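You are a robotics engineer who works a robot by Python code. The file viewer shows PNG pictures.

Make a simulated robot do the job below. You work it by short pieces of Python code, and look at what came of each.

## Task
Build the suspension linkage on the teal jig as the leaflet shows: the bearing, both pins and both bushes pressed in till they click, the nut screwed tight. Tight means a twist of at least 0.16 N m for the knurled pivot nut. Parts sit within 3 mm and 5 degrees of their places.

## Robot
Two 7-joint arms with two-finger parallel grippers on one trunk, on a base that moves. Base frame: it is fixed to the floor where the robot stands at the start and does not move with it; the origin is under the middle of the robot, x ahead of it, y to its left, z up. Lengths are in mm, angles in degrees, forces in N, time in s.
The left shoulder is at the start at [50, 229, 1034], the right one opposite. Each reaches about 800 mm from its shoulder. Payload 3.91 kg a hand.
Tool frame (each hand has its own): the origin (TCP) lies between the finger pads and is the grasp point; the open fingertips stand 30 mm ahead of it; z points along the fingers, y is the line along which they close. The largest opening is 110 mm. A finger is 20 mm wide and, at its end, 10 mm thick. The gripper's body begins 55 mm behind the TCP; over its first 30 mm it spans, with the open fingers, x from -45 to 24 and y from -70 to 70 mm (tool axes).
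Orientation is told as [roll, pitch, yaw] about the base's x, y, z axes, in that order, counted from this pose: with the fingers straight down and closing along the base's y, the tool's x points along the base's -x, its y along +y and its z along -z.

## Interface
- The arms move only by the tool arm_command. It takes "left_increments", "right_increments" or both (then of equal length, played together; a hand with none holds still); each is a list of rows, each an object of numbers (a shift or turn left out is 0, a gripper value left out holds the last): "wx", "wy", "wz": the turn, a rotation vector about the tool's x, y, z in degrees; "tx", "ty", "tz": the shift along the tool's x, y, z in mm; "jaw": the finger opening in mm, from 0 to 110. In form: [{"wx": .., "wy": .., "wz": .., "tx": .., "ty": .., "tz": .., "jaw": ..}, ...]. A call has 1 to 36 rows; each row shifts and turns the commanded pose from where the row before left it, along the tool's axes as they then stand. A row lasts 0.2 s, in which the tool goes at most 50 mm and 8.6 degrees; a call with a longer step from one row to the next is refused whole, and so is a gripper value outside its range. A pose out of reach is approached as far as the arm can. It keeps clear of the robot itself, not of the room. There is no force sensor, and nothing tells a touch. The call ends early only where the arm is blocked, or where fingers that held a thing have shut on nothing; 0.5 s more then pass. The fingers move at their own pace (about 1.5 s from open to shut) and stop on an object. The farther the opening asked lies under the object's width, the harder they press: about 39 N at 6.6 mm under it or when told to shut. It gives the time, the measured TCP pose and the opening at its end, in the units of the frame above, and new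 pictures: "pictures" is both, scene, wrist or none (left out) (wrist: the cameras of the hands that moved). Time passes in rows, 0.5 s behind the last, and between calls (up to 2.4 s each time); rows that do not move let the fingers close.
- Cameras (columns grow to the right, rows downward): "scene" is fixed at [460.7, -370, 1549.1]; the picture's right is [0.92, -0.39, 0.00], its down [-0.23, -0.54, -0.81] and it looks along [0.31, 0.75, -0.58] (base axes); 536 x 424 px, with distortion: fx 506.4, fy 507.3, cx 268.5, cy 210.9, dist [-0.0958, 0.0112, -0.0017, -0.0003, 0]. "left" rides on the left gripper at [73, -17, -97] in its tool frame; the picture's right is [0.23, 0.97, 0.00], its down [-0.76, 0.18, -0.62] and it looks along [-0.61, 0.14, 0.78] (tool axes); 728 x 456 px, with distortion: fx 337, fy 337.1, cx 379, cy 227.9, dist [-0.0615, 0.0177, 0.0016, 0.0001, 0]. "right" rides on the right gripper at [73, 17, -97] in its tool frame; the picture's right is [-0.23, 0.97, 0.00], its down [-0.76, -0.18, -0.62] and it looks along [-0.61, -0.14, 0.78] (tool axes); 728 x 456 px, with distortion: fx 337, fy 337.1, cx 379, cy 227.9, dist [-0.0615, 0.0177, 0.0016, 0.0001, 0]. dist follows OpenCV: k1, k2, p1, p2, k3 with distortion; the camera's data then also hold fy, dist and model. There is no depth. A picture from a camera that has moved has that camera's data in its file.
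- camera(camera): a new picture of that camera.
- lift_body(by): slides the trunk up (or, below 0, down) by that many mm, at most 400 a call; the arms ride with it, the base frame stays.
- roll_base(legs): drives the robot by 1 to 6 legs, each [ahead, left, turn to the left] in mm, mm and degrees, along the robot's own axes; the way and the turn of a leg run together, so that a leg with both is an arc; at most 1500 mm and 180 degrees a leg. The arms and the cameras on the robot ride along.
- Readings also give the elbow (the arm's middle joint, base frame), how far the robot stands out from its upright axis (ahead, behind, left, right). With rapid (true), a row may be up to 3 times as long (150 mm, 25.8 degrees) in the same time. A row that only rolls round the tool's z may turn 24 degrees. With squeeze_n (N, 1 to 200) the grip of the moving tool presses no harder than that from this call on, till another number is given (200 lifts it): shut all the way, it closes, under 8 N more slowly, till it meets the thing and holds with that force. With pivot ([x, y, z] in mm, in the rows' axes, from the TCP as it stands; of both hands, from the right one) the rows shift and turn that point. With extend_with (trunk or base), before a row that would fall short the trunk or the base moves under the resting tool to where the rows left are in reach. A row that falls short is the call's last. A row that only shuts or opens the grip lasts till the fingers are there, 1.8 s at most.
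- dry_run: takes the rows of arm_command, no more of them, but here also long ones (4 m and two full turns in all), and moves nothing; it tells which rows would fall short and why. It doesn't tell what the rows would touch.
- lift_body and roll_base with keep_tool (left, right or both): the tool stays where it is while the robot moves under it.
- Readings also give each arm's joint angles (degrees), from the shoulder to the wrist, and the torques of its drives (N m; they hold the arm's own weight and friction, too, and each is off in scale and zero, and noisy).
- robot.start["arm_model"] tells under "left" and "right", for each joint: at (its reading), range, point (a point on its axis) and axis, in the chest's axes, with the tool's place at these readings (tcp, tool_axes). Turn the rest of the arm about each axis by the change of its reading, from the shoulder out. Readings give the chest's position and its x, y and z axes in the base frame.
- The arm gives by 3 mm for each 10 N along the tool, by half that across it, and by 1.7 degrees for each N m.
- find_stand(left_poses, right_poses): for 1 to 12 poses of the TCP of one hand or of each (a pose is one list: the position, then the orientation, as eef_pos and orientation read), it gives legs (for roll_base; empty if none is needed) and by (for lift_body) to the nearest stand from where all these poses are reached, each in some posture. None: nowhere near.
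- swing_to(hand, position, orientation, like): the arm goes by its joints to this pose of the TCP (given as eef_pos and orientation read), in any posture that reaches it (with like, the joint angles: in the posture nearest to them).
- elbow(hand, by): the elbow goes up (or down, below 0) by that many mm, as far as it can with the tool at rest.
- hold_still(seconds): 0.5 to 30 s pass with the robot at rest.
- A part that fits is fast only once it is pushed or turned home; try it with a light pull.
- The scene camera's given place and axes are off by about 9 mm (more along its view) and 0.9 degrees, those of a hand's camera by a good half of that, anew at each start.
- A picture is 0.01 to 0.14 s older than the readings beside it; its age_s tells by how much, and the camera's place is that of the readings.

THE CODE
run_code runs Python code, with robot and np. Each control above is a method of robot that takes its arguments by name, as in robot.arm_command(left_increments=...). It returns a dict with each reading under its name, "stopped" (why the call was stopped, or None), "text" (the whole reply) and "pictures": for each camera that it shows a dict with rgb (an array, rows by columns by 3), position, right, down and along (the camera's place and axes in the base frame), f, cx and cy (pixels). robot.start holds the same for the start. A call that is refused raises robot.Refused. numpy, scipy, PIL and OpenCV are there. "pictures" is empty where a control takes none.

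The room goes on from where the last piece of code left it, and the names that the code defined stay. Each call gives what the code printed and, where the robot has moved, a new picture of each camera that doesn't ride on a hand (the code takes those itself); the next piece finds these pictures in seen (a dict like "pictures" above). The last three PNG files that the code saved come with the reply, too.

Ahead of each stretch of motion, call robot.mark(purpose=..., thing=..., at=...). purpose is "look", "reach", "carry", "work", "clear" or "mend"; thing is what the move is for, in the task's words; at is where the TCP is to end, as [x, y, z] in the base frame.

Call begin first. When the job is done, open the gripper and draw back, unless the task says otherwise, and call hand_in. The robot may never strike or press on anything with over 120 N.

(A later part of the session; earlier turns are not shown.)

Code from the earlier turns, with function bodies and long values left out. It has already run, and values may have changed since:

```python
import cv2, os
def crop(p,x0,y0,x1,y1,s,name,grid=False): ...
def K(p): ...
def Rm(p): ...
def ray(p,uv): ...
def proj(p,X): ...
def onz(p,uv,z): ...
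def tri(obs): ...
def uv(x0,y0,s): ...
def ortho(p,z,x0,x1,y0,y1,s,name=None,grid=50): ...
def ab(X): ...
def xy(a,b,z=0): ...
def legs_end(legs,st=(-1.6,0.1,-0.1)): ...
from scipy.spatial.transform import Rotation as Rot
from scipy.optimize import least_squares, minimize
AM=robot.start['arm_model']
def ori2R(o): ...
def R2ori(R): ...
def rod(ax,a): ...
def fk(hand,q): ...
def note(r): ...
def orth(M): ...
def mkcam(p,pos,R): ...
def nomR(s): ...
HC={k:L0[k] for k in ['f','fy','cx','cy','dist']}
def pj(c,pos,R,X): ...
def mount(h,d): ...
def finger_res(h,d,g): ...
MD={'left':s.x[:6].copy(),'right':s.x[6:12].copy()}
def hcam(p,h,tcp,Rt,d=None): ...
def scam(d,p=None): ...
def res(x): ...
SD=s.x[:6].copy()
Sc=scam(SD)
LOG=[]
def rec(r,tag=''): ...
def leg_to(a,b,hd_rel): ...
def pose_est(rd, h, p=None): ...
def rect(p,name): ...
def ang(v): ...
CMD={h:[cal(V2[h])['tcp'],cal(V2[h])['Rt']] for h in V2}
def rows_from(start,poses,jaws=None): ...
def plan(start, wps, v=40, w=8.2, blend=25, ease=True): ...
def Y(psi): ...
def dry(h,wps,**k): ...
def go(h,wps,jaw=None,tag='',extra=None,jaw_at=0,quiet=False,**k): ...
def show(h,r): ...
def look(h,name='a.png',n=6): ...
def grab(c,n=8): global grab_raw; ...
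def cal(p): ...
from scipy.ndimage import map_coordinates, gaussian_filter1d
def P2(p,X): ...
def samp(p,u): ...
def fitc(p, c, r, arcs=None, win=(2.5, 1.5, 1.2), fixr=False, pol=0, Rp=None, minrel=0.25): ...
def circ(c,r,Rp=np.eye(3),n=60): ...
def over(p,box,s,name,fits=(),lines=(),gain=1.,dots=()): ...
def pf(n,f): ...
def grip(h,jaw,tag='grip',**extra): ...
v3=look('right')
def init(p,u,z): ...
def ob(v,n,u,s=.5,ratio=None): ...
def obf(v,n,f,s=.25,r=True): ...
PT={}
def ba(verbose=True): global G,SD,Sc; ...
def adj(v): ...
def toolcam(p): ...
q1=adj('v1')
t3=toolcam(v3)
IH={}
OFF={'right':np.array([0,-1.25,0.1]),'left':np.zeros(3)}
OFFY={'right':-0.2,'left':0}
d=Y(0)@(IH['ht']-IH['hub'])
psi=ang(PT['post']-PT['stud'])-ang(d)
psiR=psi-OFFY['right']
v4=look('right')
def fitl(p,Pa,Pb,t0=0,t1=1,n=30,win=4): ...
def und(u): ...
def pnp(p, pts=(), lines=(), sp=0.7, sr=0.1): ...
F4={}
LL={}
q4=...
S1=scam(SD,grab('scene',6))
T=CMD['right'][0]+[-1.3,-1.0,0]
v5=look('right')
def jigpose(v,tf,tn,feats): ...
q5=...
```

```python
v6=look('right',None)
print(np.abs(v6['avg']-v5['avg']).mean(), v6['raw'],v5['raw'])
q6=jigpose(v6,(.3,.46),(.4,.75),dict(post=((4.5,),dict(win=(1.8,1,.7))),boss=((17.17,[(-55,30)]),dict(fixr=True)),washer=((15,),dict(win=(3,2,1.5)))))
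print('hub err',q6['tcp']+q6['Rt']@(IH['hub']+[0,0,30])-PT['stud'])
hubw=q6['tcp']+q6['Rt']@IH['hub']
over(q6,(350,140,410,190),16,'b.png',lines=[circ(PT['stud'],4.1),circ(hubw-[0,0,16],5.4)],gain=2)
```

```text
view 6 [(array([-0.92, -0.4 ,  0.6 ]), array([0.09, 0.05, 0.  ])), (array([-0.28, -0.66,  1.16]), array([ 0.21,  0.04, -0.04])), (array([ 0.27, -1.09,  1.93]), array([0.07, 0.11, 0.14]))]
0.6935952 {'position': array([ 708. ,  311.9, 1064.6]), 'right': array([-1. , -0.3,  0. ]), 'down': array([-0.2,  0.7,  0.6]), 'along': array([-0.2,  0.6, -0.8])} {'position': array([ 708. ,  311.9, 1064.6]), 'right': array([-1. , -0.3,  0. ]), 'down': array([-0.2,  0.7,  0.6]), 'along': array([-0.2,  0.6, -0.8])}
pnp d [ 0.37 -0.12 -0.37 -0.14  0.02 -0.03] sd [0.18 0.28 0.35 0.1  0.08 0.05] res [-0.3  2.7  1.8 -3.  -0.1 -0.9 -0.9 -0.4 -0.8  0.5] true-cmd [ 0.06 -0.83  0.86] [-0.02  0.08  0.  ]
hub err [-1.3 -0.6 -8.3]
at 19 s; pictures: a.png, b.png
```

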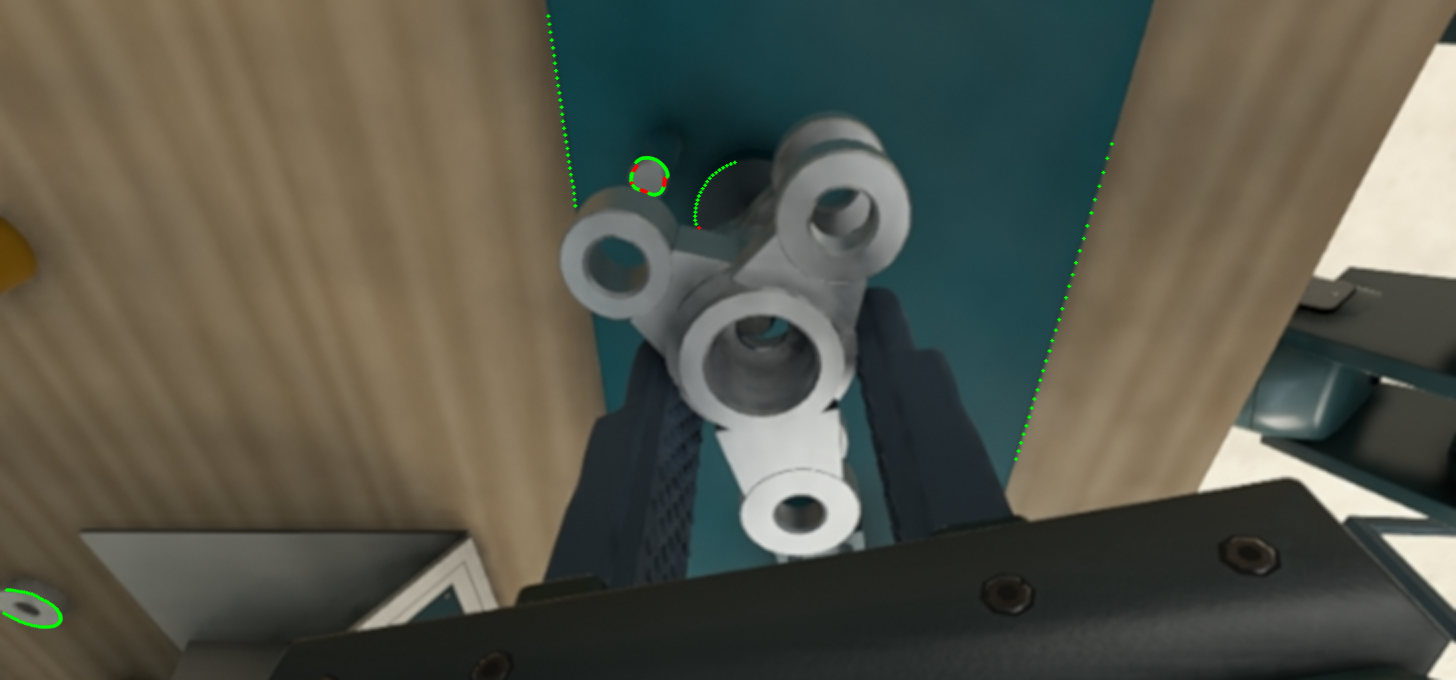

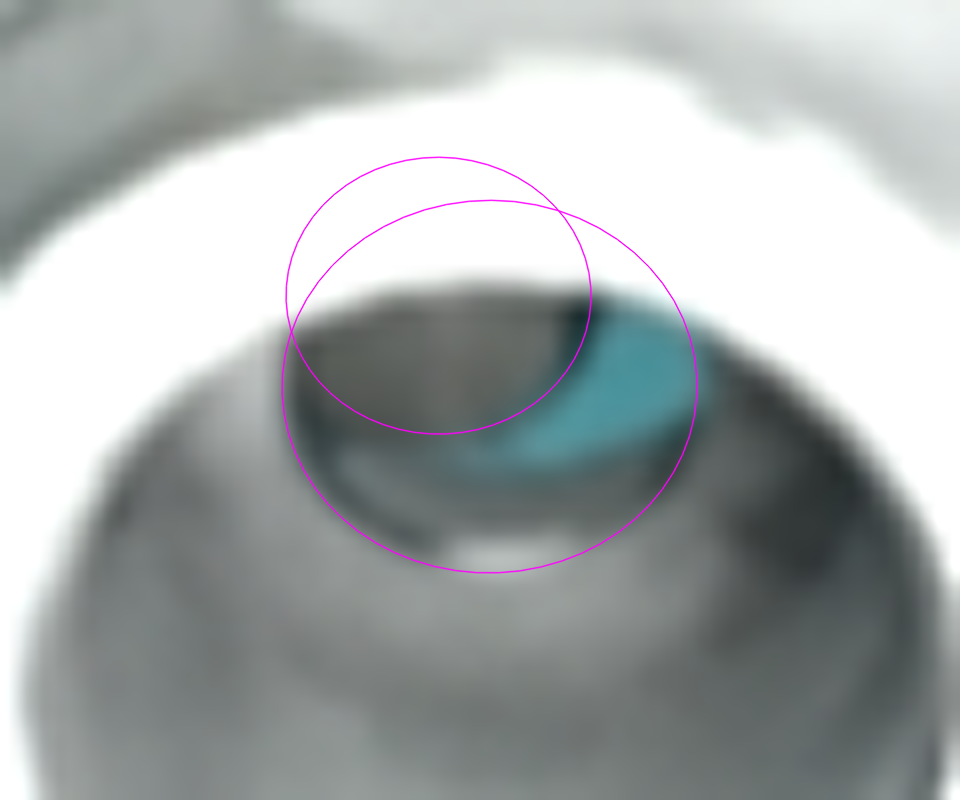

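```python
T=CMD['right'][0]+[1.1,0.5,0]
r=go('right',[(T+[0,0,-2],Y(psiR)),(T+[0,0,-34],Y(psiR))],v=5,blend=1)
v7=look('right',None)
crop(v7,0,0,728,340,2,'a.png')
f=fitc(v7,PT['stud'],4.1,win=(1.8,1,.7)); pf('stud',f)
for n,r_,arcs in [('hub',11.1,None),('eb',13.4,[(60,300)]),('et',10.24,[(-170,-50)])]: pf(n,fitc(toolcam(v7),IH[n],r_,arcs,win=(1,.7,.6),fixr=n=='et'))
l1=fitl(v7,PT['cFR'],PT['cFL'],.33,.42);l2=fitl(v7,PT['cNR'],PT['cNL'],.4,.65)
q7=pnp(v7,[(PT['stud'],f['uv'],.3)],[(PT['cFR'],PT['cFL'],u,.6) for u in l1['pts']]+[(PT['cNR'],PT['cNL'],u,.6) for u in l2['pts']])
print('hub err',q7['tcp']+q7['Rt']@(IH['hub']+[0,0,30])-PT['boss'],'tail',q7['tcp']+q7['Rt']@IH['ht']-PT['post'])
over(q7,(270,70,440,220),6,'b.png',[f],lines=[circ(PT['post'],4.1)],gain=1.3)
```

```text
t=20.4 cmd [685.6 385.2 932. ] [  0.    0.  120.6] meas-cmd [-0.9  0.   1. ] [0.0, -0.1, 120.6] gap 35.0 
   q [125.6, 21.7, -137.7, 124.4, -75.1, 46.9, 172.5] tq [9.97, -0.35, 4.41, -1.96, -0.15, -0.09, 0.11] elbow [754.9, 173.7, 1325.5] chest [330.4, 306.2, 1164.9] ["right joints allow a turn about the tool's z of: [0.0, -340.0]"]
view 7 [(array([-0.92,  0.  ,  1.  ]), array([0.09, 0.05, 0.  ])), (array([-0.73, -0.13,  0.61]), array([ 0.07, -0.01,  0.03])), (array([-1.59, -0.13,  1.6 ]), array([ 0.08, -0.02,  0.04]))]
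stud [689.76, 377.89, 937.07] r 4.02 n 75/90 rms 0.07
hub [8.76, -0.34, 8.11] r 11.09 n 77/90 rms 0.10
eb [-30.24, -0.68, 8.22] r 13.28 n 60/60 rms 0.06
et [32.03, -21.84, 14.05] r 10.24 n 30/30 rms 0.05
pnp d [ 0.84 -0.68 -0.13  0.03 -0.17  0.04] sd [0.13 0.25 0.34 0.1  0.09 0.1 ] res [ 0.7 -0.2 -1.  -0.8 -0.6  0. ] true-cmd [-0.24 -0.77  0.94] [ 0.11 -0.16  0.06]
hub err [-0.3  0.1 21.2] tail [-0.4  0.2 20.3]
at 20 s; pictures: scene, a.png, b.png
```

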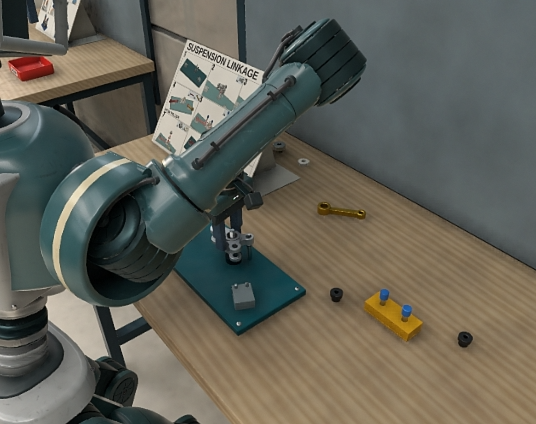

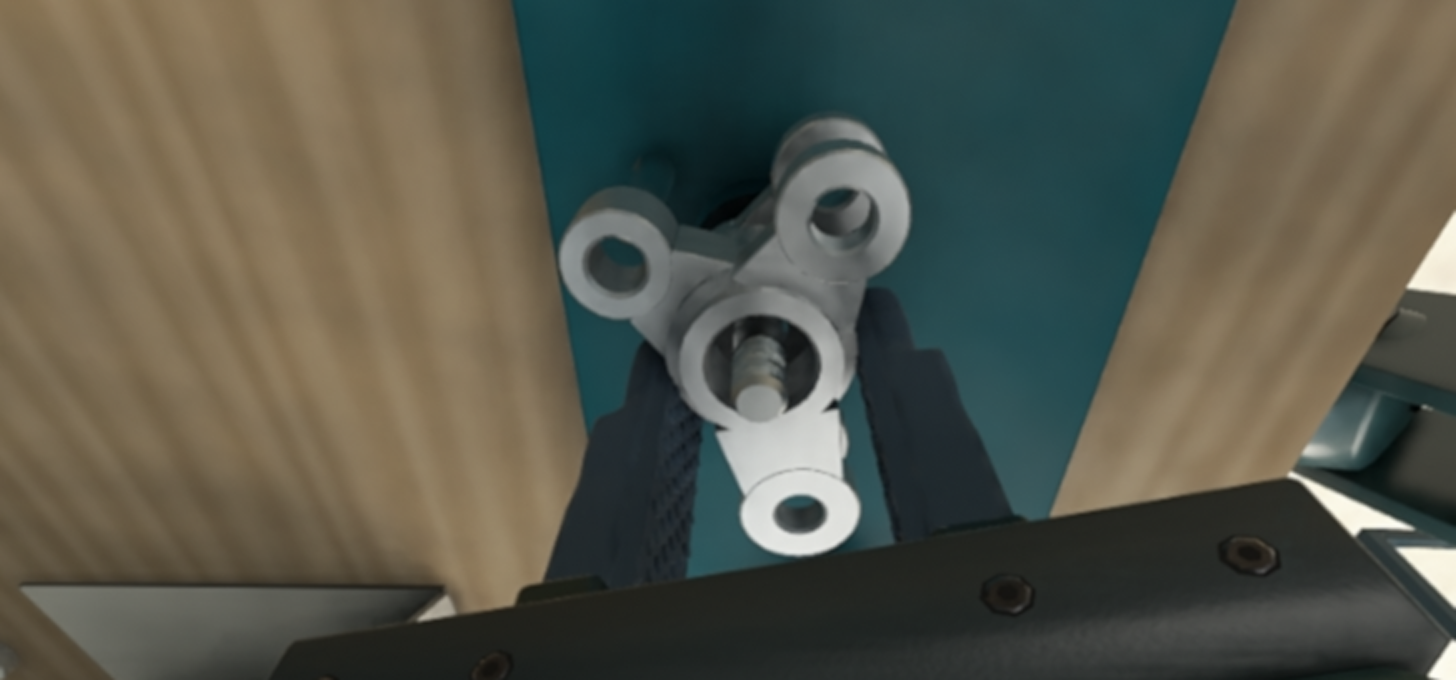

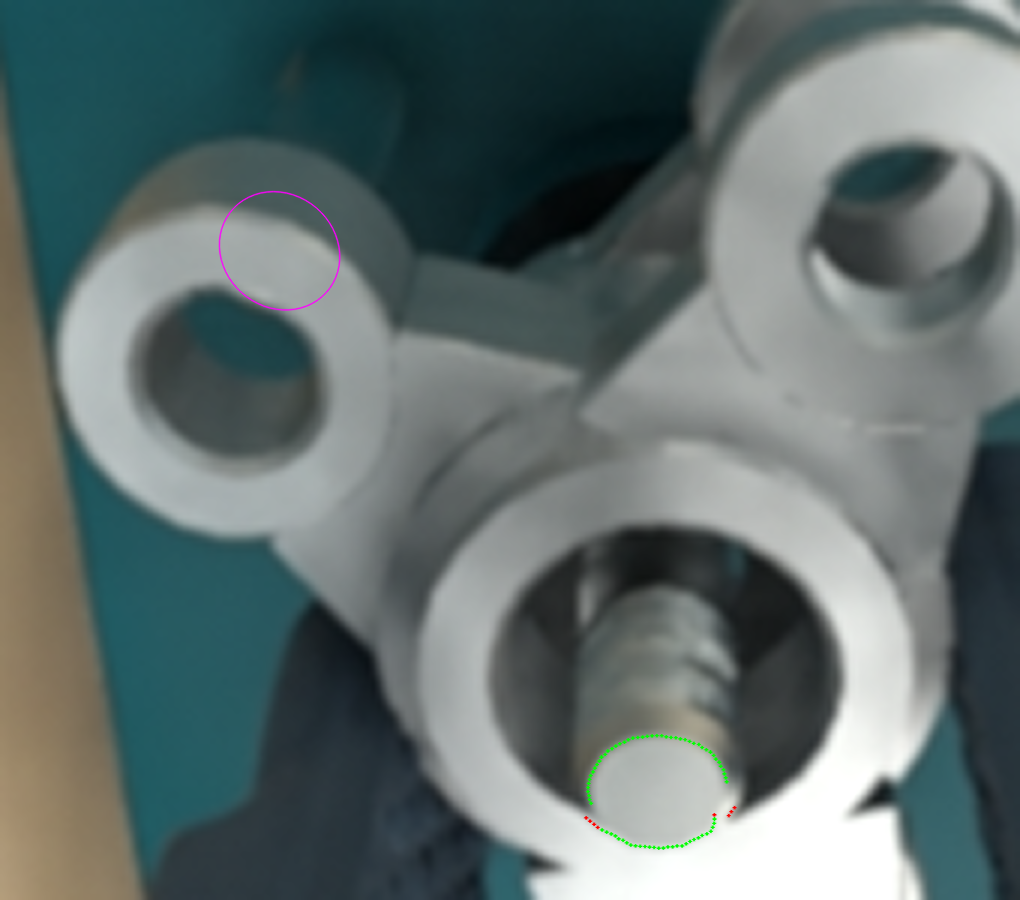

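```python
T=CMD['right'][0]+[0.2,0,-23]
d=dry('right',[(T,Y(psiR))],v=4)
if d.get('every row is in reach') is not None or 'every row' in d['text']:
    r=go('right',[(T,Y(psiR))],v=4)
    v8=look('right')
    f=fitc(v8,PT['stud'],4.1,win=(1.8,1,.7)); pf('stud',f); f_=fitc(v8,PT['post'],4.1,win=(1.2,.7,.5)); pf('post',f_)
    for n,r_,arcs in [('hub',11.1,None),('eb',13.4,[(60,300)]),('et',10.24,[(-170,-50)])]: pf(n,fitc(toolcam(v8),IH[n],r_,arcs,win=(1,.7,.6),fixr=n=='et'))
    over(v8,(270,70,470,280),5,'b.png',[f,f_])
```

```text
7 every row is in reach
t=22.0 cmd [685.8 385.2 909. ] [  0.    0.  120.6] meas-cmd [-0.   0.3  6.1] [-0.1, 0.0, 120.6] gap 35.0 
   q [127.7, 14.9, -144.6, 123.6, -72.5, 38.0, 171.7] tq [5.81, -1.32, 2.16, -1.54, -0.12, -0.6, 0.03] elbow [740.2, 202.7, 1337.5] chest [329.2, 307.0, 1165.3] ["right joints allow a turn about the tool's z of: [0.0, -350.0]"]
view 8 [(array([-0.02,  0.3 ,  6.1 ]), array([ 0.05, -0.09,  0.  ])), (array([-0.8 ,  0.62,  5.99]), array([ 0.  , -0.11, -0.07])), (array([-1.11,  0.92,  5.74]), array([-0.02, -0.1 ,  0.01]))]
stud [690.65, 378.11, 937.07] r 4.98 n 37/90 rms 0.08
post [720.73, 368.59, 898.48] r 4.39 n 50/90 rms 0.11
hub [8.72, -0.33, 8.11] r 11.10 n 75/90 rms 0.09
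eb [-30.23, -0.7, 8.22] r 13.24 n 60/60 rms 0.06
et [32.09, -21.93, 14.05] r 10.24 n 30/30 rms 0.05
at 22 s; pictures: scene, a.png, b.png
```

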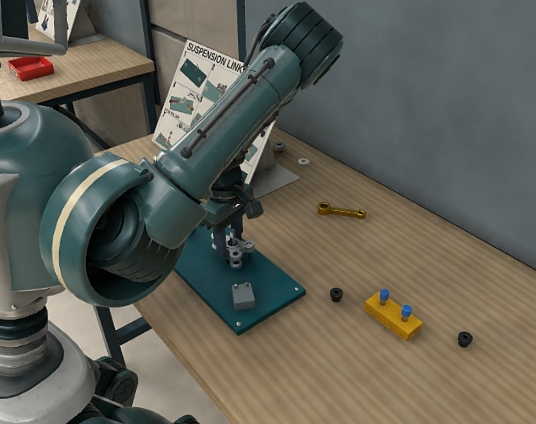

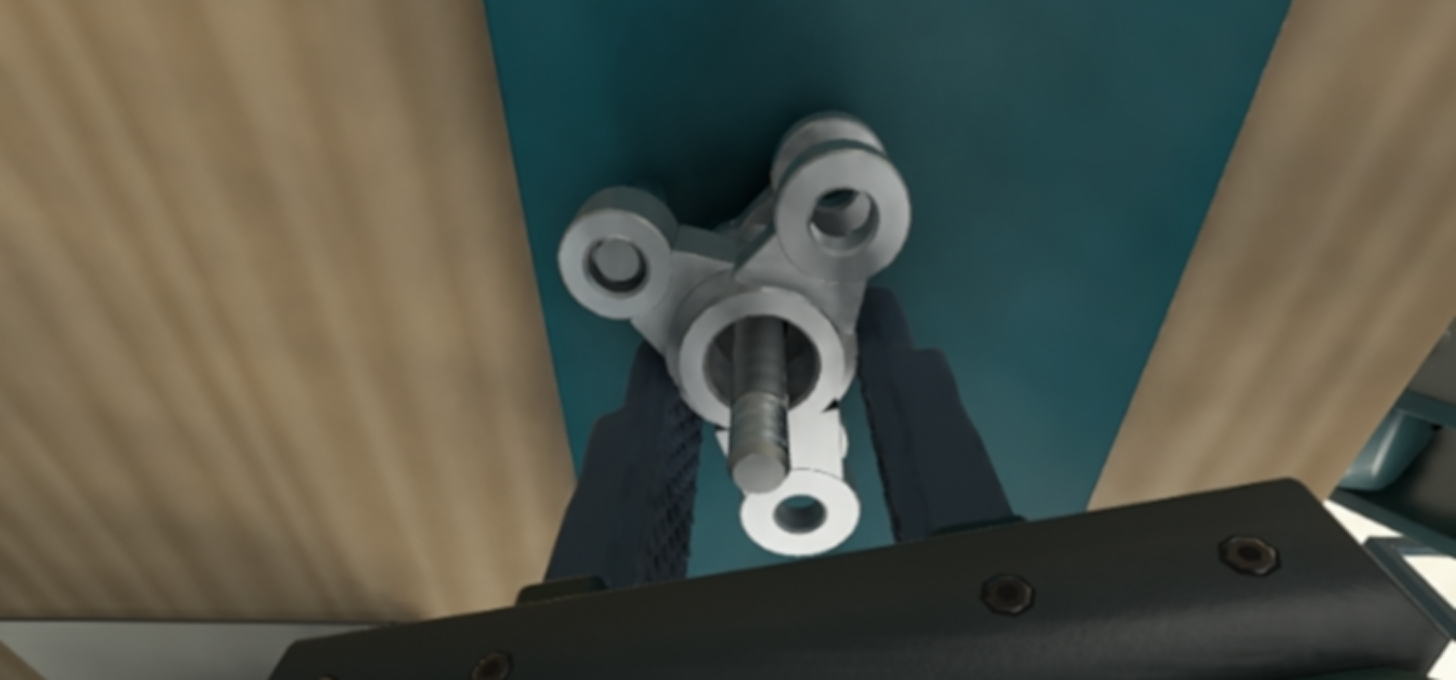

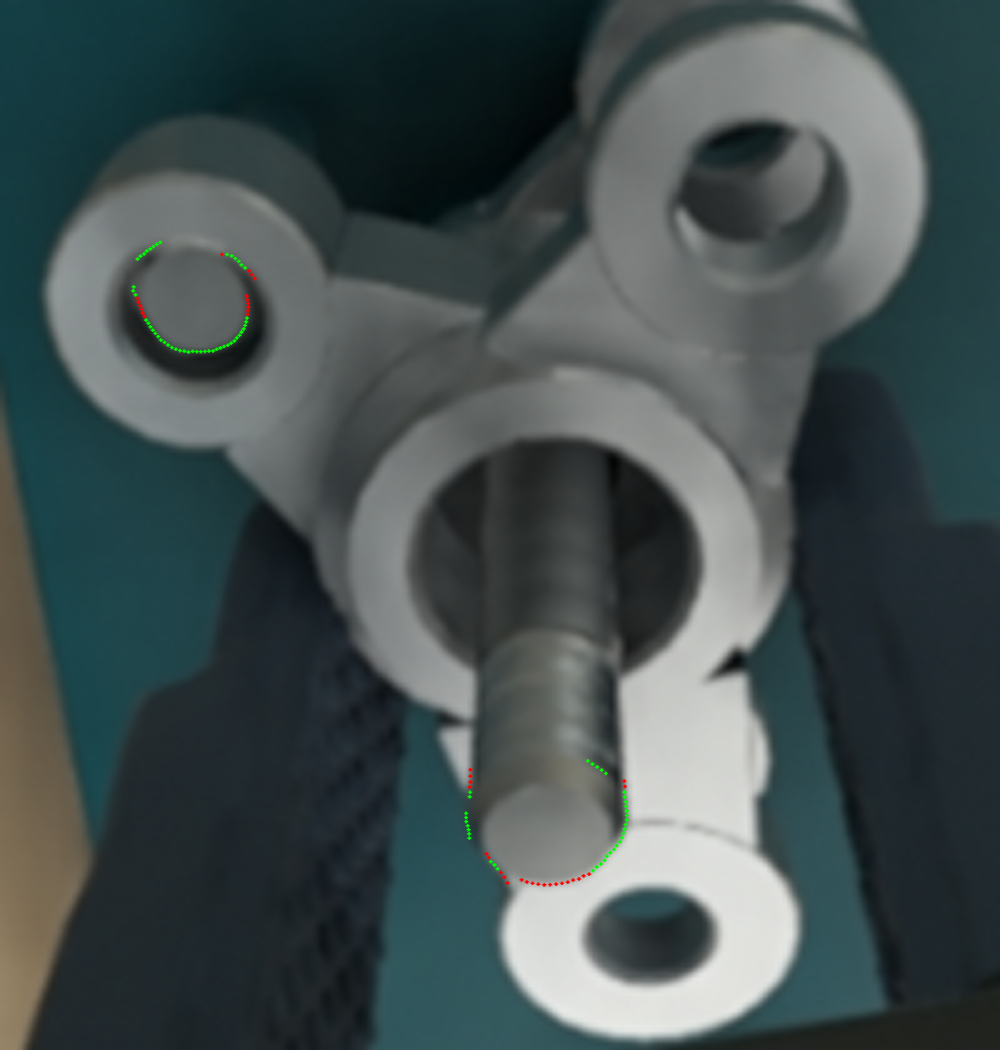

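```python
S2=scam(SD,grab('scene',12))
l1=fitl(v8,PT['cFR'],PT['cFL'],.35,.42);l1b=fitl(v8,PT['cFR'],PT['cFL'],.5,.62);l2=fitl(v8,PT['cNR'],PT['cNL'],.36,.62)
q8=pnp(v8,[(PT['stud'],(270+547/5-.5,70+833/5-.5),.4),(PT['post'],(270+196/5-.5,70+298/5-.5),.4)],[(PT['cFR'],PT['cFL'],u,.4) for u in l1['pts']+l1b['pts']]+[(PT['cNR'],PT['cNL'],u,.4) for u in l2['pts']])
ea=q8['tcp']+q8['Rt']@IH['ea']; print(ea)
bs=PT['boss']
over(S2,(215,232,260,272),24,'a.png',lines=[circ(ea,11.2),circ(ea-[0,0,30],11.2),circ(bs,17.1)],gain=1.5)
over(Sc,(215,232,260,272),24,'b.png',lines=[circ(bs,17.1),circ([bs[0],bs[1],861.3],17.1)],gain=2)
over(Sc,(362,226,416,266),20,'c.png',lines=[circ(PT['eb'],13.3),circ(PT['eb']-[0,0,30],13.3),circ(PT['hub']-[0,0,30],16)],gain=1.3)
```

```text
pnp d [ 0.33 -1.63 -0.3   0.1  -0.16  0.07] sd [0.09 0.17 0.18 0.1  0.08 0.09] res [ 1.  -1.2  0.3  0.7 -0.8 -0.6 -0.2 -0.3 -0.4  0.6] true-cmd [-0.32 -1.02  5.64] [ 0.11 -0.26  0.05]
[685.7 345.8 906.5]
at 22 s; pictures: a.png, b.png, c.png
```

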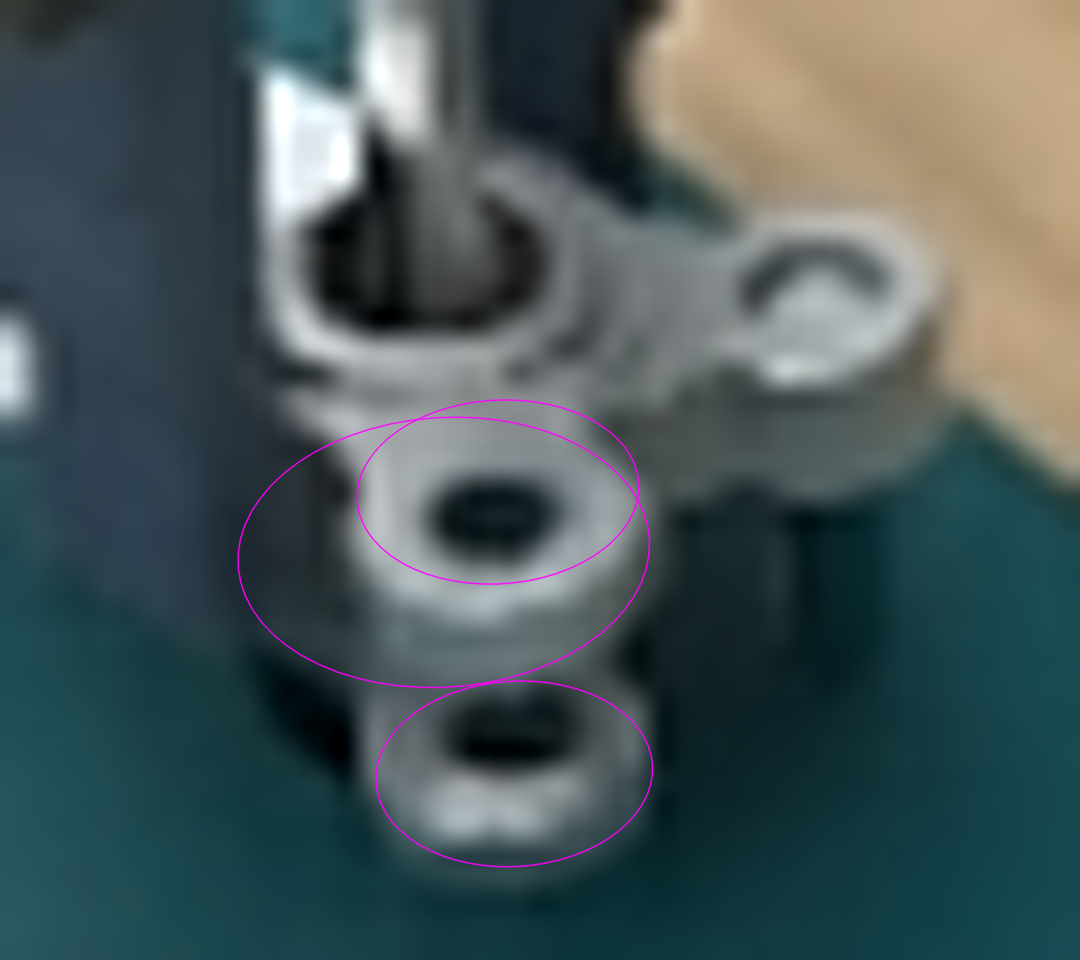

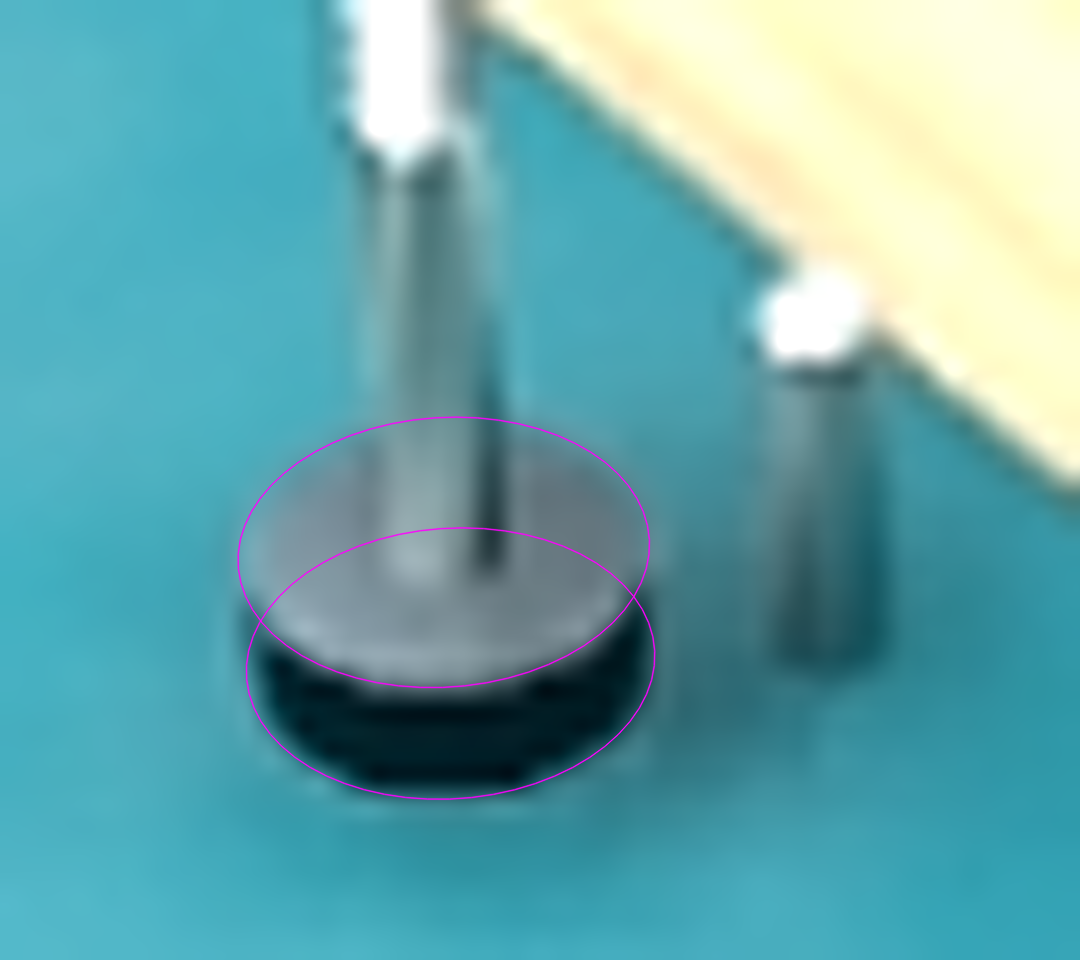

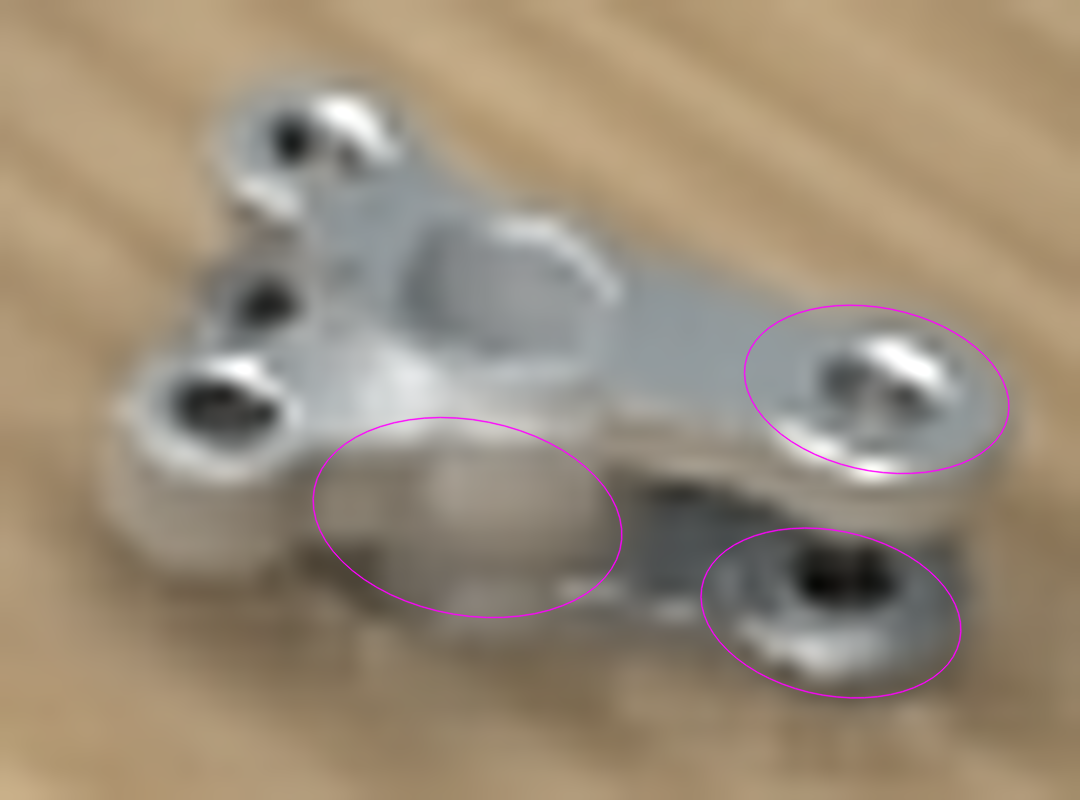

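```python
robot.mark(purpose='clear',thing='rocker',at=[686,385,985])
def seq(h,segs,tag='',extra=None,quiet=False):
    # segs: ('m',wps,kw,jaw,jaw_at) moves or ('j',jaw) grips or ('w',n) waits, sent as one call where they fit
    st=[CMD[h][0].copy(),CMD[h][1].copy()]; rows=[]
    for s_ in segs:
        if s_[0]=='j': rows.append({'jaw':float(s_[1])})
        elif s_[0]=='w': rows+=[{'tx':0.}]*s_[1]
        else:
            ps=plan(st,s_[1],**s_[2]); jaws=[None]*len(ps)
            if len(s_)>3 and s_[3] is not None: jaws[min(s_[4] if len(s_)>4 else 0,len(ps)-1)]=s_[3]
            rows+=rows_from(st,ps,jaws); st=[ps[-1][0].copy(),ps[-1][1].copy()]
    for i in range(0,len(rows),36):
        r=rec(robot.arm_command(**{h+'_increments':rows[i:i+36]},**(extra or {})),tag)
        if r['stopped']: print('STOPPED',r['stopped']); print(r['text']); CMD[h]=[np.array(r[h+'_eef_pos']),ori2R(r[h+'_orientation'])]; return r
    CMD[h]=st; LOG[-1][1]['cmd']={k:[v[0].copy(),v[1].copy()] for k,v in CMD.items()}
    if not quiet: show(h,r)
    return r
T=CMD['right'][0]
r=seq('right',[('m',[(T+[0,0,5],Y(psiR))],dict(v=10)),('j',48),('m',[(T+[0,0,76],Y(psiR))],dict(v=30))])
v9=look('right')
```

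```text
t=23.9 cmd [685.8 385.2 985. ] [  0.    0.  120.6] meas-cmd [-0.1 -0.4  0.4] [0.0, 0.0, 120.6] gap 48.0 
   q [136.3, 21.6, -137.9, 125.0, -61.5, 48.7, 163.7] tq [9.75, -0.16, 4.34, -2.74, 0.0, 0.09, 0.02] elbow [724.3, 158.5, 1365.9] chest [330.7, 307.8, 1165.0] ["right joints allow a turn about the tool's z of: [20.0, -340.0]"]
view 9 [(array([-0.12, -0.4 ,  0.4 ]), array([0., 0., 0.])), (array([-0.45,  1.15,  1.15]), array([ 0.05, -0.01,  0.05])), (array([ 0.53, -0.33,  1.2 ]), array([ 0.02, -0.07,  0.01]))]
at 24 s; pictures: scene, a.png
```

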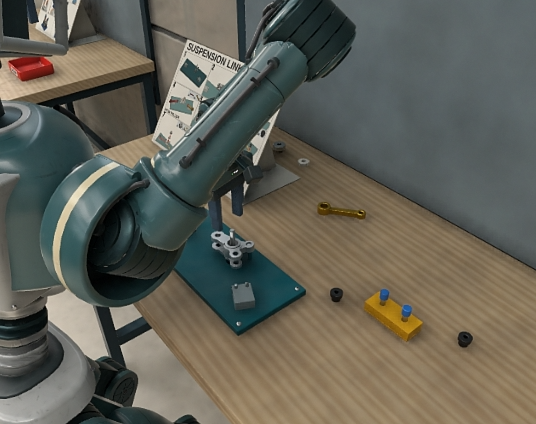

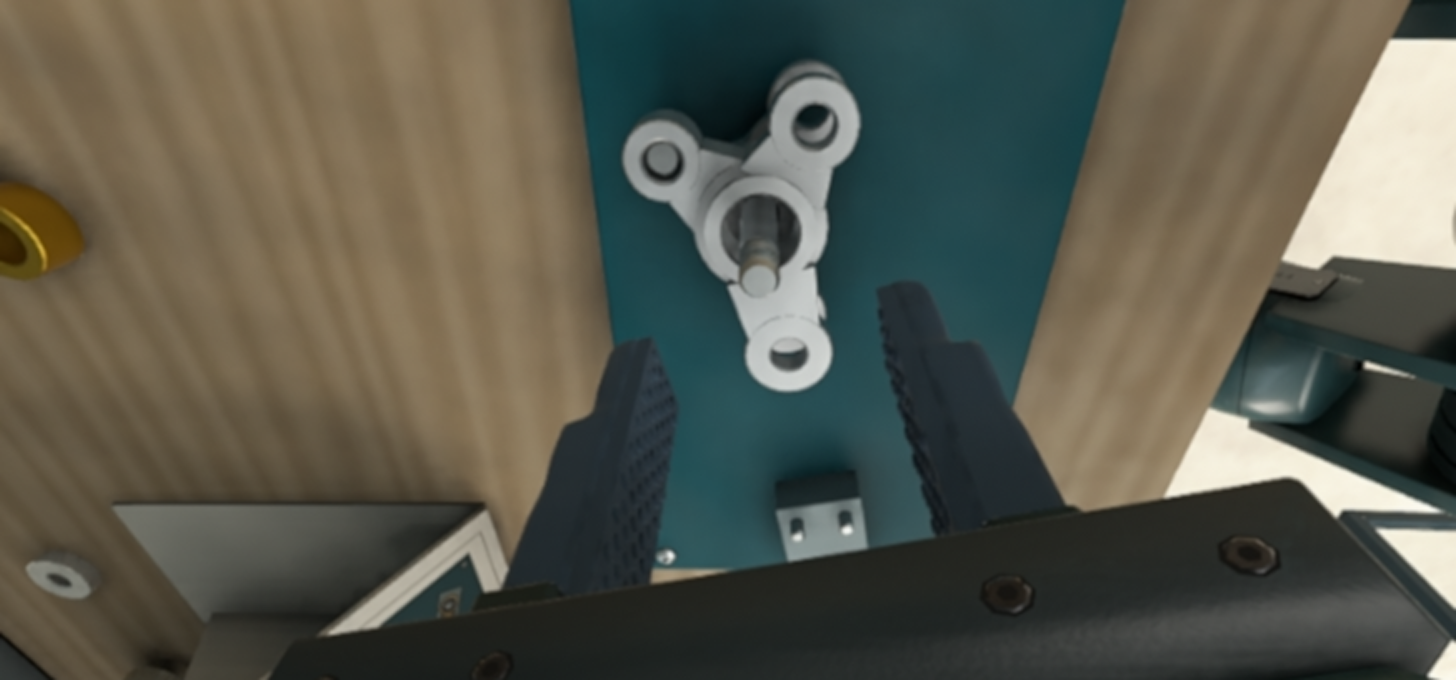

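```python
F9={}
for n,c,r_,arcs in [('stud',PT['stud'],4.1,None),('post',PT['post'],4.1,None)]+[(k,q8['tcp']+q8['Rt']@IH[k],rr,ar) for k,rr,ar in [('hub',11.1,[(150,450)]),('eb',13.3,[(-10,250)]),('ea',11.2,[(130,390)]),('et',10.24,[(-140,100)])]]:
    F9[n]=fitc(v9,c,r_,arcs,win=(1.2,.7,.5)); pf(n,F9[n]); print('     ',F9[n]['c']-c)
over(v9,(300,20,450,290),4,'c.png',F9.values())
def both(wl,wr,kl,kr,jl=None,jr=None,tag='',delay=(0,0)):
    rows={};end={}
    for h,w,k,j,dl in [('left',wl,kl,jl,delay[0]),('right',wr,kr,jr,delay[1])]:
        ps=plan(CMD[h],w,**k); jaws=[None]*len(ps)
        if j is not None: jaws[min(j[1],len(ps)-1)]=j[0]
        rows[h]=[{'tx':0.}]*dl+rows_from(CMD[h],ps,jaws); end[h]=[ps[-1][0].copy(),ps[-1][1].copy()]
    n=max(map(len,rows.values()))
    for h in rows: rows[h]+=[{'tx':0.}]*(n-len(rows[h]))
    r=rec(robot.arm_command(left_increments=rows['left'],right_increments=rows['right']),tag)
    if r['stopped']:
        print('STOPPED',r['text'])
        for h in rows: CMD[h]=[np.array(r[h+'_eef_pos']),ori2R(r[h+'_orientation'])]
        return r
    CMD.update(end); LOG[-1][1]['cmd']={k:[v[0].copy(),v[1].copy()] for k,v in CMD.items()}
    for h in rows: show(h,r)
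    return r
gd=PT['gold_big']-PT['gold_small']; gd[2]=0; gd/=np.linalg.norm(gd); Gp=PT['gold_small']+gd*42; psiG=ang(gd); print(Gp,psiG)
b=PT['bearing']
dry('right',[([Gp[0],Gp[1],940],Y(psiG)),([Gp[0],Gp[1],880],Y(psiG))])
dry('left',[([b[0],b[1],950],Y(65)),([b[0],b[1],890],Y(65)),([b[0],b[1],950],Y(65)),([690,377,1000],Y(65)),([690,377,925],Y(65)),([690,377,1000],Y(65)),([572,707,950],Y(100)),([572,707,880],Y(100)),([572,707,950],Y(100)),([630,490,950],Y(118.5)),([630,490,915],Y(118.5)),([650,453,915],Y(118.5))])
```

```text
stud [690.35, 378.38, 937.07] r 4.35 n 52/90 rms 0.13
      [-0.2  1.3  0. ]
post [721.06, 368.25, 898.48] r 4.27 n 62/90 rms 0.14
      [0.3 1.1 0. ]
hub [690.53, 378.02, 906.54] r 11.06 n 73/75 rms 0.07
      [0.2 1.2 0. ]
eb [671.04, 411.61, 906.41] r 13.30 n 64/65 rms 0.07
      [0.3 1.2 0. ]
ea [685.82, 347.53, 906.45] r 11.20 n 64/65 rms 0.08
      [0.1 1.7 0. ]
et [720.74, 368.87, 900.72] r 10.41 n 60/60 rms 0.05
      [0.4 1.1 0. ]
[975.5 441.2 861. ] 143.47066781375568
10 every row is in reach
36 left hand would fall short: row 14, 15, 16, 17, 18, 19, 20, 21, 22, 23, 24, 25, 33, 34, 35, 36 (row 14: joint 1, 2 at its end (1 is at the shoulder); short by 48.0 mm and 0.0 degrees; the last pose is in reach with the trunk moved by -50.0 mm; with extend_with the robot looks for a place from which the rows are in reach)
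at 24 s; pictures: scene, c.png
```

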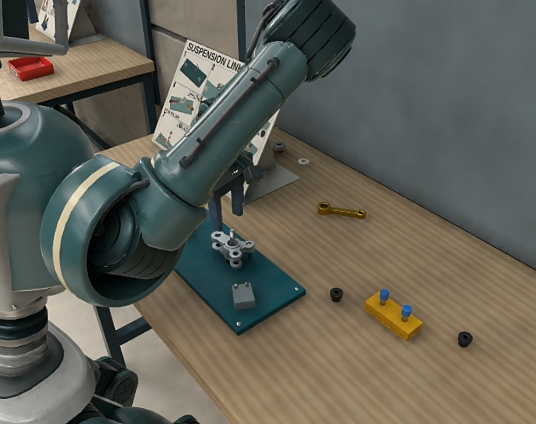

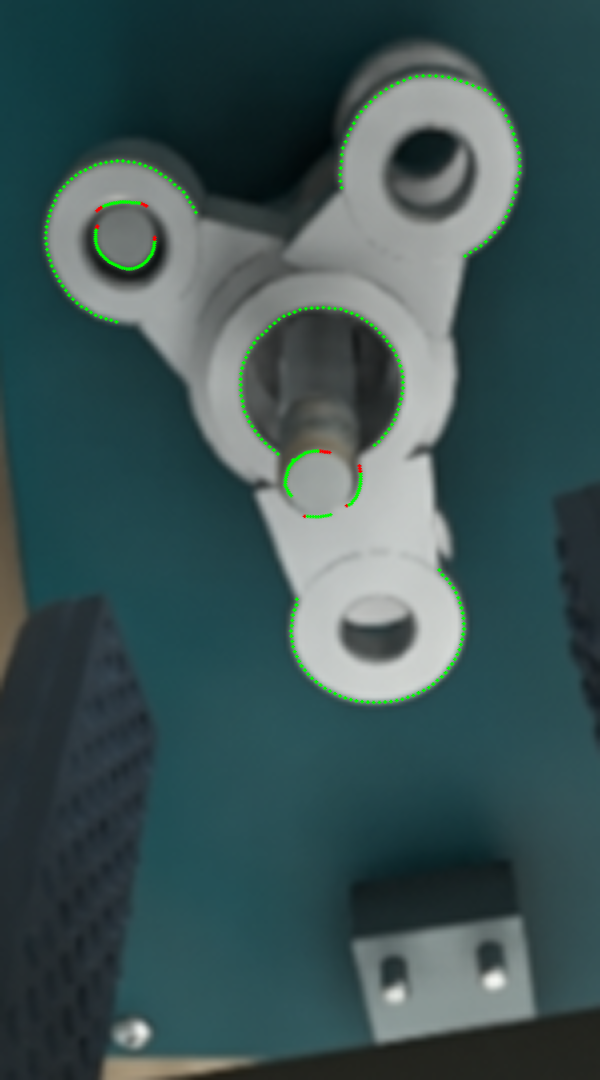

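```python
def chest():
    rd=LOG[-1][1]; return np.array(rd['chest position']),orth(np.array(rd['chest axes']).T)
def ik(h,pos,R,q0,ch=None,wq=0.02,elbow=None):
    cp,cR=ch or chest(); pl=cR.T@(np.array(pos)-cp); Rl=cR.T@R; rg=np.array(AM[h]['range']); q0=np.clip(np.array(q0,float),rg[:,0]+1.1,rg[:,1]-1.1)
    def f(q):
        t,Rq,pts,_=fk(h,q); r=[t-pl,200*Rot.from_matrix(Rq@Rl.T).as_rotvec(),wq*.2*(q-q0)]
        if elbow is not None: r.append([0.05*((cp+cR@pts[3])[2]-elbow)])
        return np.concatenate(r)
    s=least_squares(f,q0,bounds=(rg[:,0]+1,rg[:,1]-1)); return s.x,float(np.linalg.norm(s.fun[:6]))
def fkw(h,q,ch=None):
    cp,cR=ch or chest(); t,R,pts,ax=fk(h,q); return cp+cR@t,cR@R,cp+pts@cR.T
qn=np.array(LOG[-1][1]['left_joint angles']); print(qn)
for ez in [1120,1170,1220,1270]:
    q,e=ik('left',[b[0],b[1],955],Y(65),[100,55,110,125,90,-80,40],elbow=ez); print(ez,q,round(e,2))
    for s_ in [.25,.5,.75,.9,1]:
        t,R,pts_=fkw('left',qn+(q-qn)*s_); print('    ',ab(t),R2ori(R),'elbow',ab(pts_[3]))
    q2,e=ik('left',[690,377,930],Y(65),q,elbow=ez+30); print('  stud',q2,round(e,2))
    q2,e=ik('left',[650,453,915],Y(118.5),q2,elbow=ez+30); print('  link',q2,round(e,2))
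```

```text
[ -12.6  127.1   28.7   80.3  124.9 -106.2    9.1]
1120 [136.5 -22.  146.  130.5  70.4  46.8 136.5] 30.34
     [ 542.7  728.2 1529.1] [-111.2  -46.9  114.9] elbow [ 324.5  736.9 1184. ]
     [ 127.5  818.2 1384.8] [150.   11.7 111.8] elbow [ 482.4  723.2 1084.7]
     [322.4 838.4 934.9] [51.8 -1.3 76.5] elbow [ 656.2  602.6 1203.4]
     [574.8 695.1 906.1] [10.1 -2.8 71.5] elbow [ 665.7  478.2 1315.3]
     [650.7 568.  954.5] [-4.9  3.4 64.9] elbow [ 629.2  384.8 1365.2]
  stud [ 84.4 -22.  146.   33.9  76.4  92.9 171. ] 299.65
  link [113.3 -22.  146.  120.1  94.8  84.4 171. ] 269.07
1170 [136.6 -22.  146.  130.5  70.4  46.8 136.5] 30.34
     [ 542.6  728.2 1529.1] [-111.2  -46.9  114.9] elbow [ 324.5  736.9 1184. ]
     [ 127.5  818.2 1384.8] [149.9  11.7 111.8] elbow [ 482.4  723.2 1084.7]
     [322.4 838.4 934.9] [51.8 -1.3 76.5] elbow [ 656.2  602.6 1203.5]
     [574.8 695.  906.2] [10.1 -2.8 71.5] elbow [ 665.6  478.2 1315.4]
     [650.7 568.  954.6] [-4.9  3.4 64.9] elbow [ 629.1  384.7 1365.3]
  stud [ 84.5 -22.  146.   33.9  76.4  92.9 171. ] 299.65
  link [113.4 -22.  146.  120.1  94.8  84.4 171. ] 269.07
1220 [136.6 -22.  146.  130.5  70.4  46.8 136.5] 30.34
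     [ 542.6  728.1 1529.1] [-111.2  -46.9  114.9] elbow [ 324.5  736.9 1184. ]
     [ 127.4  818.1 1384.7] [149.9  11.7 111.8] elbow [ 482.5  723.2 1084.7]
     [322.4 838.3 934.9] [51.8 -1.3 76.5] elbow [ 656.2  602.6 1203.6]
     [574.8 695.  906.2] [10.1 -2.8 71.5] elbow [ 665.6  478.1 1315.5]
     [650.6 568.  954.7] [-5.   3.3 64.9] elbow [ 629.   384.7 1365.4]
  stud [ 84.5 -22.  146.   34.   76.4  92.9 171. ] 299.65
  link [113.4 -22.  146.  120.2  94.7  84.4 171. ] 269.07
1270 [136.6 -22.  146.  130.5  70.4  46.8 136.5] 30.34
     [ 542.6  728.1 1529.1] [-111.2  -46.9  114.9] elbow [ 324.5  736.9 1184. ]
     [ 127.4  818.1 1384.7] [149.9  11.7 111.8] elbow [ 482.5  723.2 1084.8]
     [322.5 838.3 934.9] [51.8 -1.3 76.5] elbow [ 656.2  602.6 1203.7]
     [574.8 695.  906.3] [10.1 -2.8 71.5] elbow [ 665.5  478.1 1315.6]
     [650.6 568.  954.8] [-5.   3.3 64.9] elbow [ 629.   384.7 1365.5]
  stud [ 84.5 -22.  146.   34.   76.4  92.9 171. ] 299.65
  link [113.4 -22.  146.  120.2  94.7  84.3 171. ] 269.07
at 24 s; pictures: none, as the robot has not moved
```

```python
for ez in [1170,1220,1270,1320]:
    q,e=ik('left',[b[0],b[1],955],Y(65),[110,55,-125,125,110,-70,40],elbow=ez); print(ez,q,round(e,2))
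    for s_ in [.25,.5,.75,.9,1]:
        t,R,pts_=fkw('left',qn+(q-qn)*s_); print('    ',ab(t),R2ori(R),'elbow',ab(pts_[3]))
    q2,e=ik('left',[690,377,930],Y(65),q,elbow=ez+30); print('  stud',q2,round(e,2))
    q2,e=ik('left',[650,453,915],Y(118.5),q2,elbow=ez+30); print('  link',q2,round(e,2))
```

```text
1170 [ 94.5  73.3 -99.5 132.5  87.5 -85.4  93.6] 0.0
     [ 598.1  783.4 1158.5] [-0.8  1.8 58.8] elbow [ 317.4  708.7 1289.4]
     [ 598.1  744.9 1041.9] [-2.8  6.9 70.8] elbow [ 306.6  729.4 1208.6]
     [641.2 643.4 974.7] [-2.7  7.3 70.4] elbow [ 357.1  743.4 1158.5]
     [656.2 580.1 959.6] [-1.5  3.7 67.2] elbow [ 401.7  746.  1157.5]
     [656.1 546.7 955. ] [-0.  0. 65.] elbow [ 430.8  744.2 1170.2]
  stud [  97.6   -8.  -105.1   89.5   97.9  -74.   129.9] 0.0
  link [ 124.    -9.2 -133.5  104.4  125.1  -41.2  171. ] 0.73
1220 [ 122.    69.2 -130.1  132.5   91.5  -75.4   93.7] 0.0
     [ 591.2  790.6 1148. ] [-4.4  1.3 61.2] elbow [ 304.6  708.8 1280. ]
     [ 612.9  731.8 1022.6] [-9.4  8.5 70.8] elbow [ 306.4  731.3 1191.8]
     [663.8 613.1 968. ] [-8.2  9.  67.5] elbow [ 375.2  745.3 1163.2]
     [666.9 560.8 958.1] [-4.   4.5 65.2] elbow [ 418.1  744.5 1188.3]
     [656.1 546.7 955. ] [ 0.  0. 65.] elbow [ 437.1  738.6 1220. ]
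  stud [ 108.1  -11.8 -114.8   89.5  110.2  -63.   126.9] 0.0
  link [ 124.2   -9.4 -133.6  104.5  125.3  -41.   171. ] 0.43
1270 [ 135.1   63.2 -146.   132.5   94.9  -67.3   93.2] 0.04
     [ 593.6  791.5 1136.5] [-7.7  1.3 61.9] elbow [ 300.6  711.3 1270.4]
     [ 634.9  712.2 1009.1] [-14.6   9.8  68.7] elbow [ 317.2  735.3 1179.3]
     [683.4 582.3 965. ] [-12.   10.   63.6] elbow [ 398.8  746.  1171.8]
     [674.8 543.8 956.6] [-5.4  5.  62.8] elbow [ 436.6  739.3 1216.2]
     [656.1 546.7 955. ] [ 0. -0. 65.] elbow [ 444.9  727.6 1259.4]
  stud [ 120.2  -18.7 -125.7   89.5  128.4  -50.8  118.8] 0.0
  link [ 124.4   -9.5 -133.8  104.6  125.5  -40.8  171. ] 0.14
1320 [ 135.1   63.1 -146.   132.5   95.   -67.3   93.2] 0.22
     [ 593.7  791.5 1136.4] [-7.7  1.3 61.9] elbow [ 300.7  711.3 1270.3]
     [ 635.2  712.  1009.1] [-14.7   9.8  68.7] elbow [ 317.4  735.3 1179.2]
     [683.6 582.  965. ] [-12.   10.   63.6] elbow [ 399.1  746.  1171.8]
     [674.9 543.6 956.7] [-5.4  5.  62.8] elbow [ 436.9  739.2 1216.4]
     [656.2 546.6 955.1] [ 0. -0. 65.] elbow [ 445.2  727.4 1259.6]
  stud [ 124.8  -22.  -129.8   89.6  137.3  -46.7  113.7] 0.14
  link [ 132.6  -18.3 -141.4  104.6  146.5  -32.2  156.2] 0.0
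at 24 s; pictures: none, as the robot has not moved
```

```python
robot.mark(purpose='reach',thing='gold link',at=[975,441,880])
r=go('right',[([830,410,1000],Y(131)),([Gp[0],Gp[1]+1,935],Y(psiG))],v=45,blend=60)
v10=look('right','a.png')
robot.mark(purpose='reach',thing='bearing',at=[474,710,895])
q,e=ik('left',[b[0],b[1],955],Y(65),[110,55,-125,125,110,-70,40],elbow=1175)
r=rec(robot.swing_to(hand='left',position=[float(b[0]),float(b[1]),955.],orientation=[0,0,65],like=[float(x) for x in q]),'swing'); print(r['stopped'])
CMD['left']=[np.array([b[0],b[1],955.]),Y(65)]; show('left',r)
v11=look('left','b.png')
```

```text
t=26.0 cmd [975.5 442.2 935. ] [  0.    0.  143.5] meas-cmd [-0.7 -1.7  1.6] [0.3, 0.0, 143.2] gap 48.0 
   q [98.4, 18.2, -122.5, 47.2, -63.1, 74.8, 90.4] tq [16.78, 0.14, 4.13, -2.92, -0.2, -0.11, 0.09] elbow [789.9, 217.6, 1197.8] chest [330.7, 307.7, 1164.7] ["right joints allow a turn about the tool's z of: [80.0, -260.0]"]
view 10 [(array([-0.66, -1.74,  1.6 ]), array([-0.24,  0.18, -0.27])), (array([-0.24, -1.14,  1.42]), array([-0.29,  0.14, -0.31])), (array([-1.83, -1.26,  2.35]), array([-0.14,  0.1 , -0.2 ]))]
None
t=30.1 cmd [473.8 710.5 955. ] [ 0.  0. 65.] meas-cmd [0.1 0.5 0.7] [-0.2, 0.3, 65.2] gap 109.9 
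   q [95.0, 73.6, -99.6, 132.2, 88.1, -85.3, 93.0] tq [6.49, 0.02, 7.4, -0.82, 0.06, 0.04, 0.06] elbow [197.8, 836.1, 1169.4] chest [331.2, 306.9, 1162.8] []
view 11 [(array([0.07, 0.47, 0.7 ]), array([-0.36, -0.06,  0.2 ])), (array([ 0.48,  0.47, -0.63]), array([-0.35, -0.04,  0.06])), (array([-0.71,  2.77,  1.07]), array([-0.28, -0.09,  0.13]))]
at 30 s; pictures: scene, a.png, b.png
```

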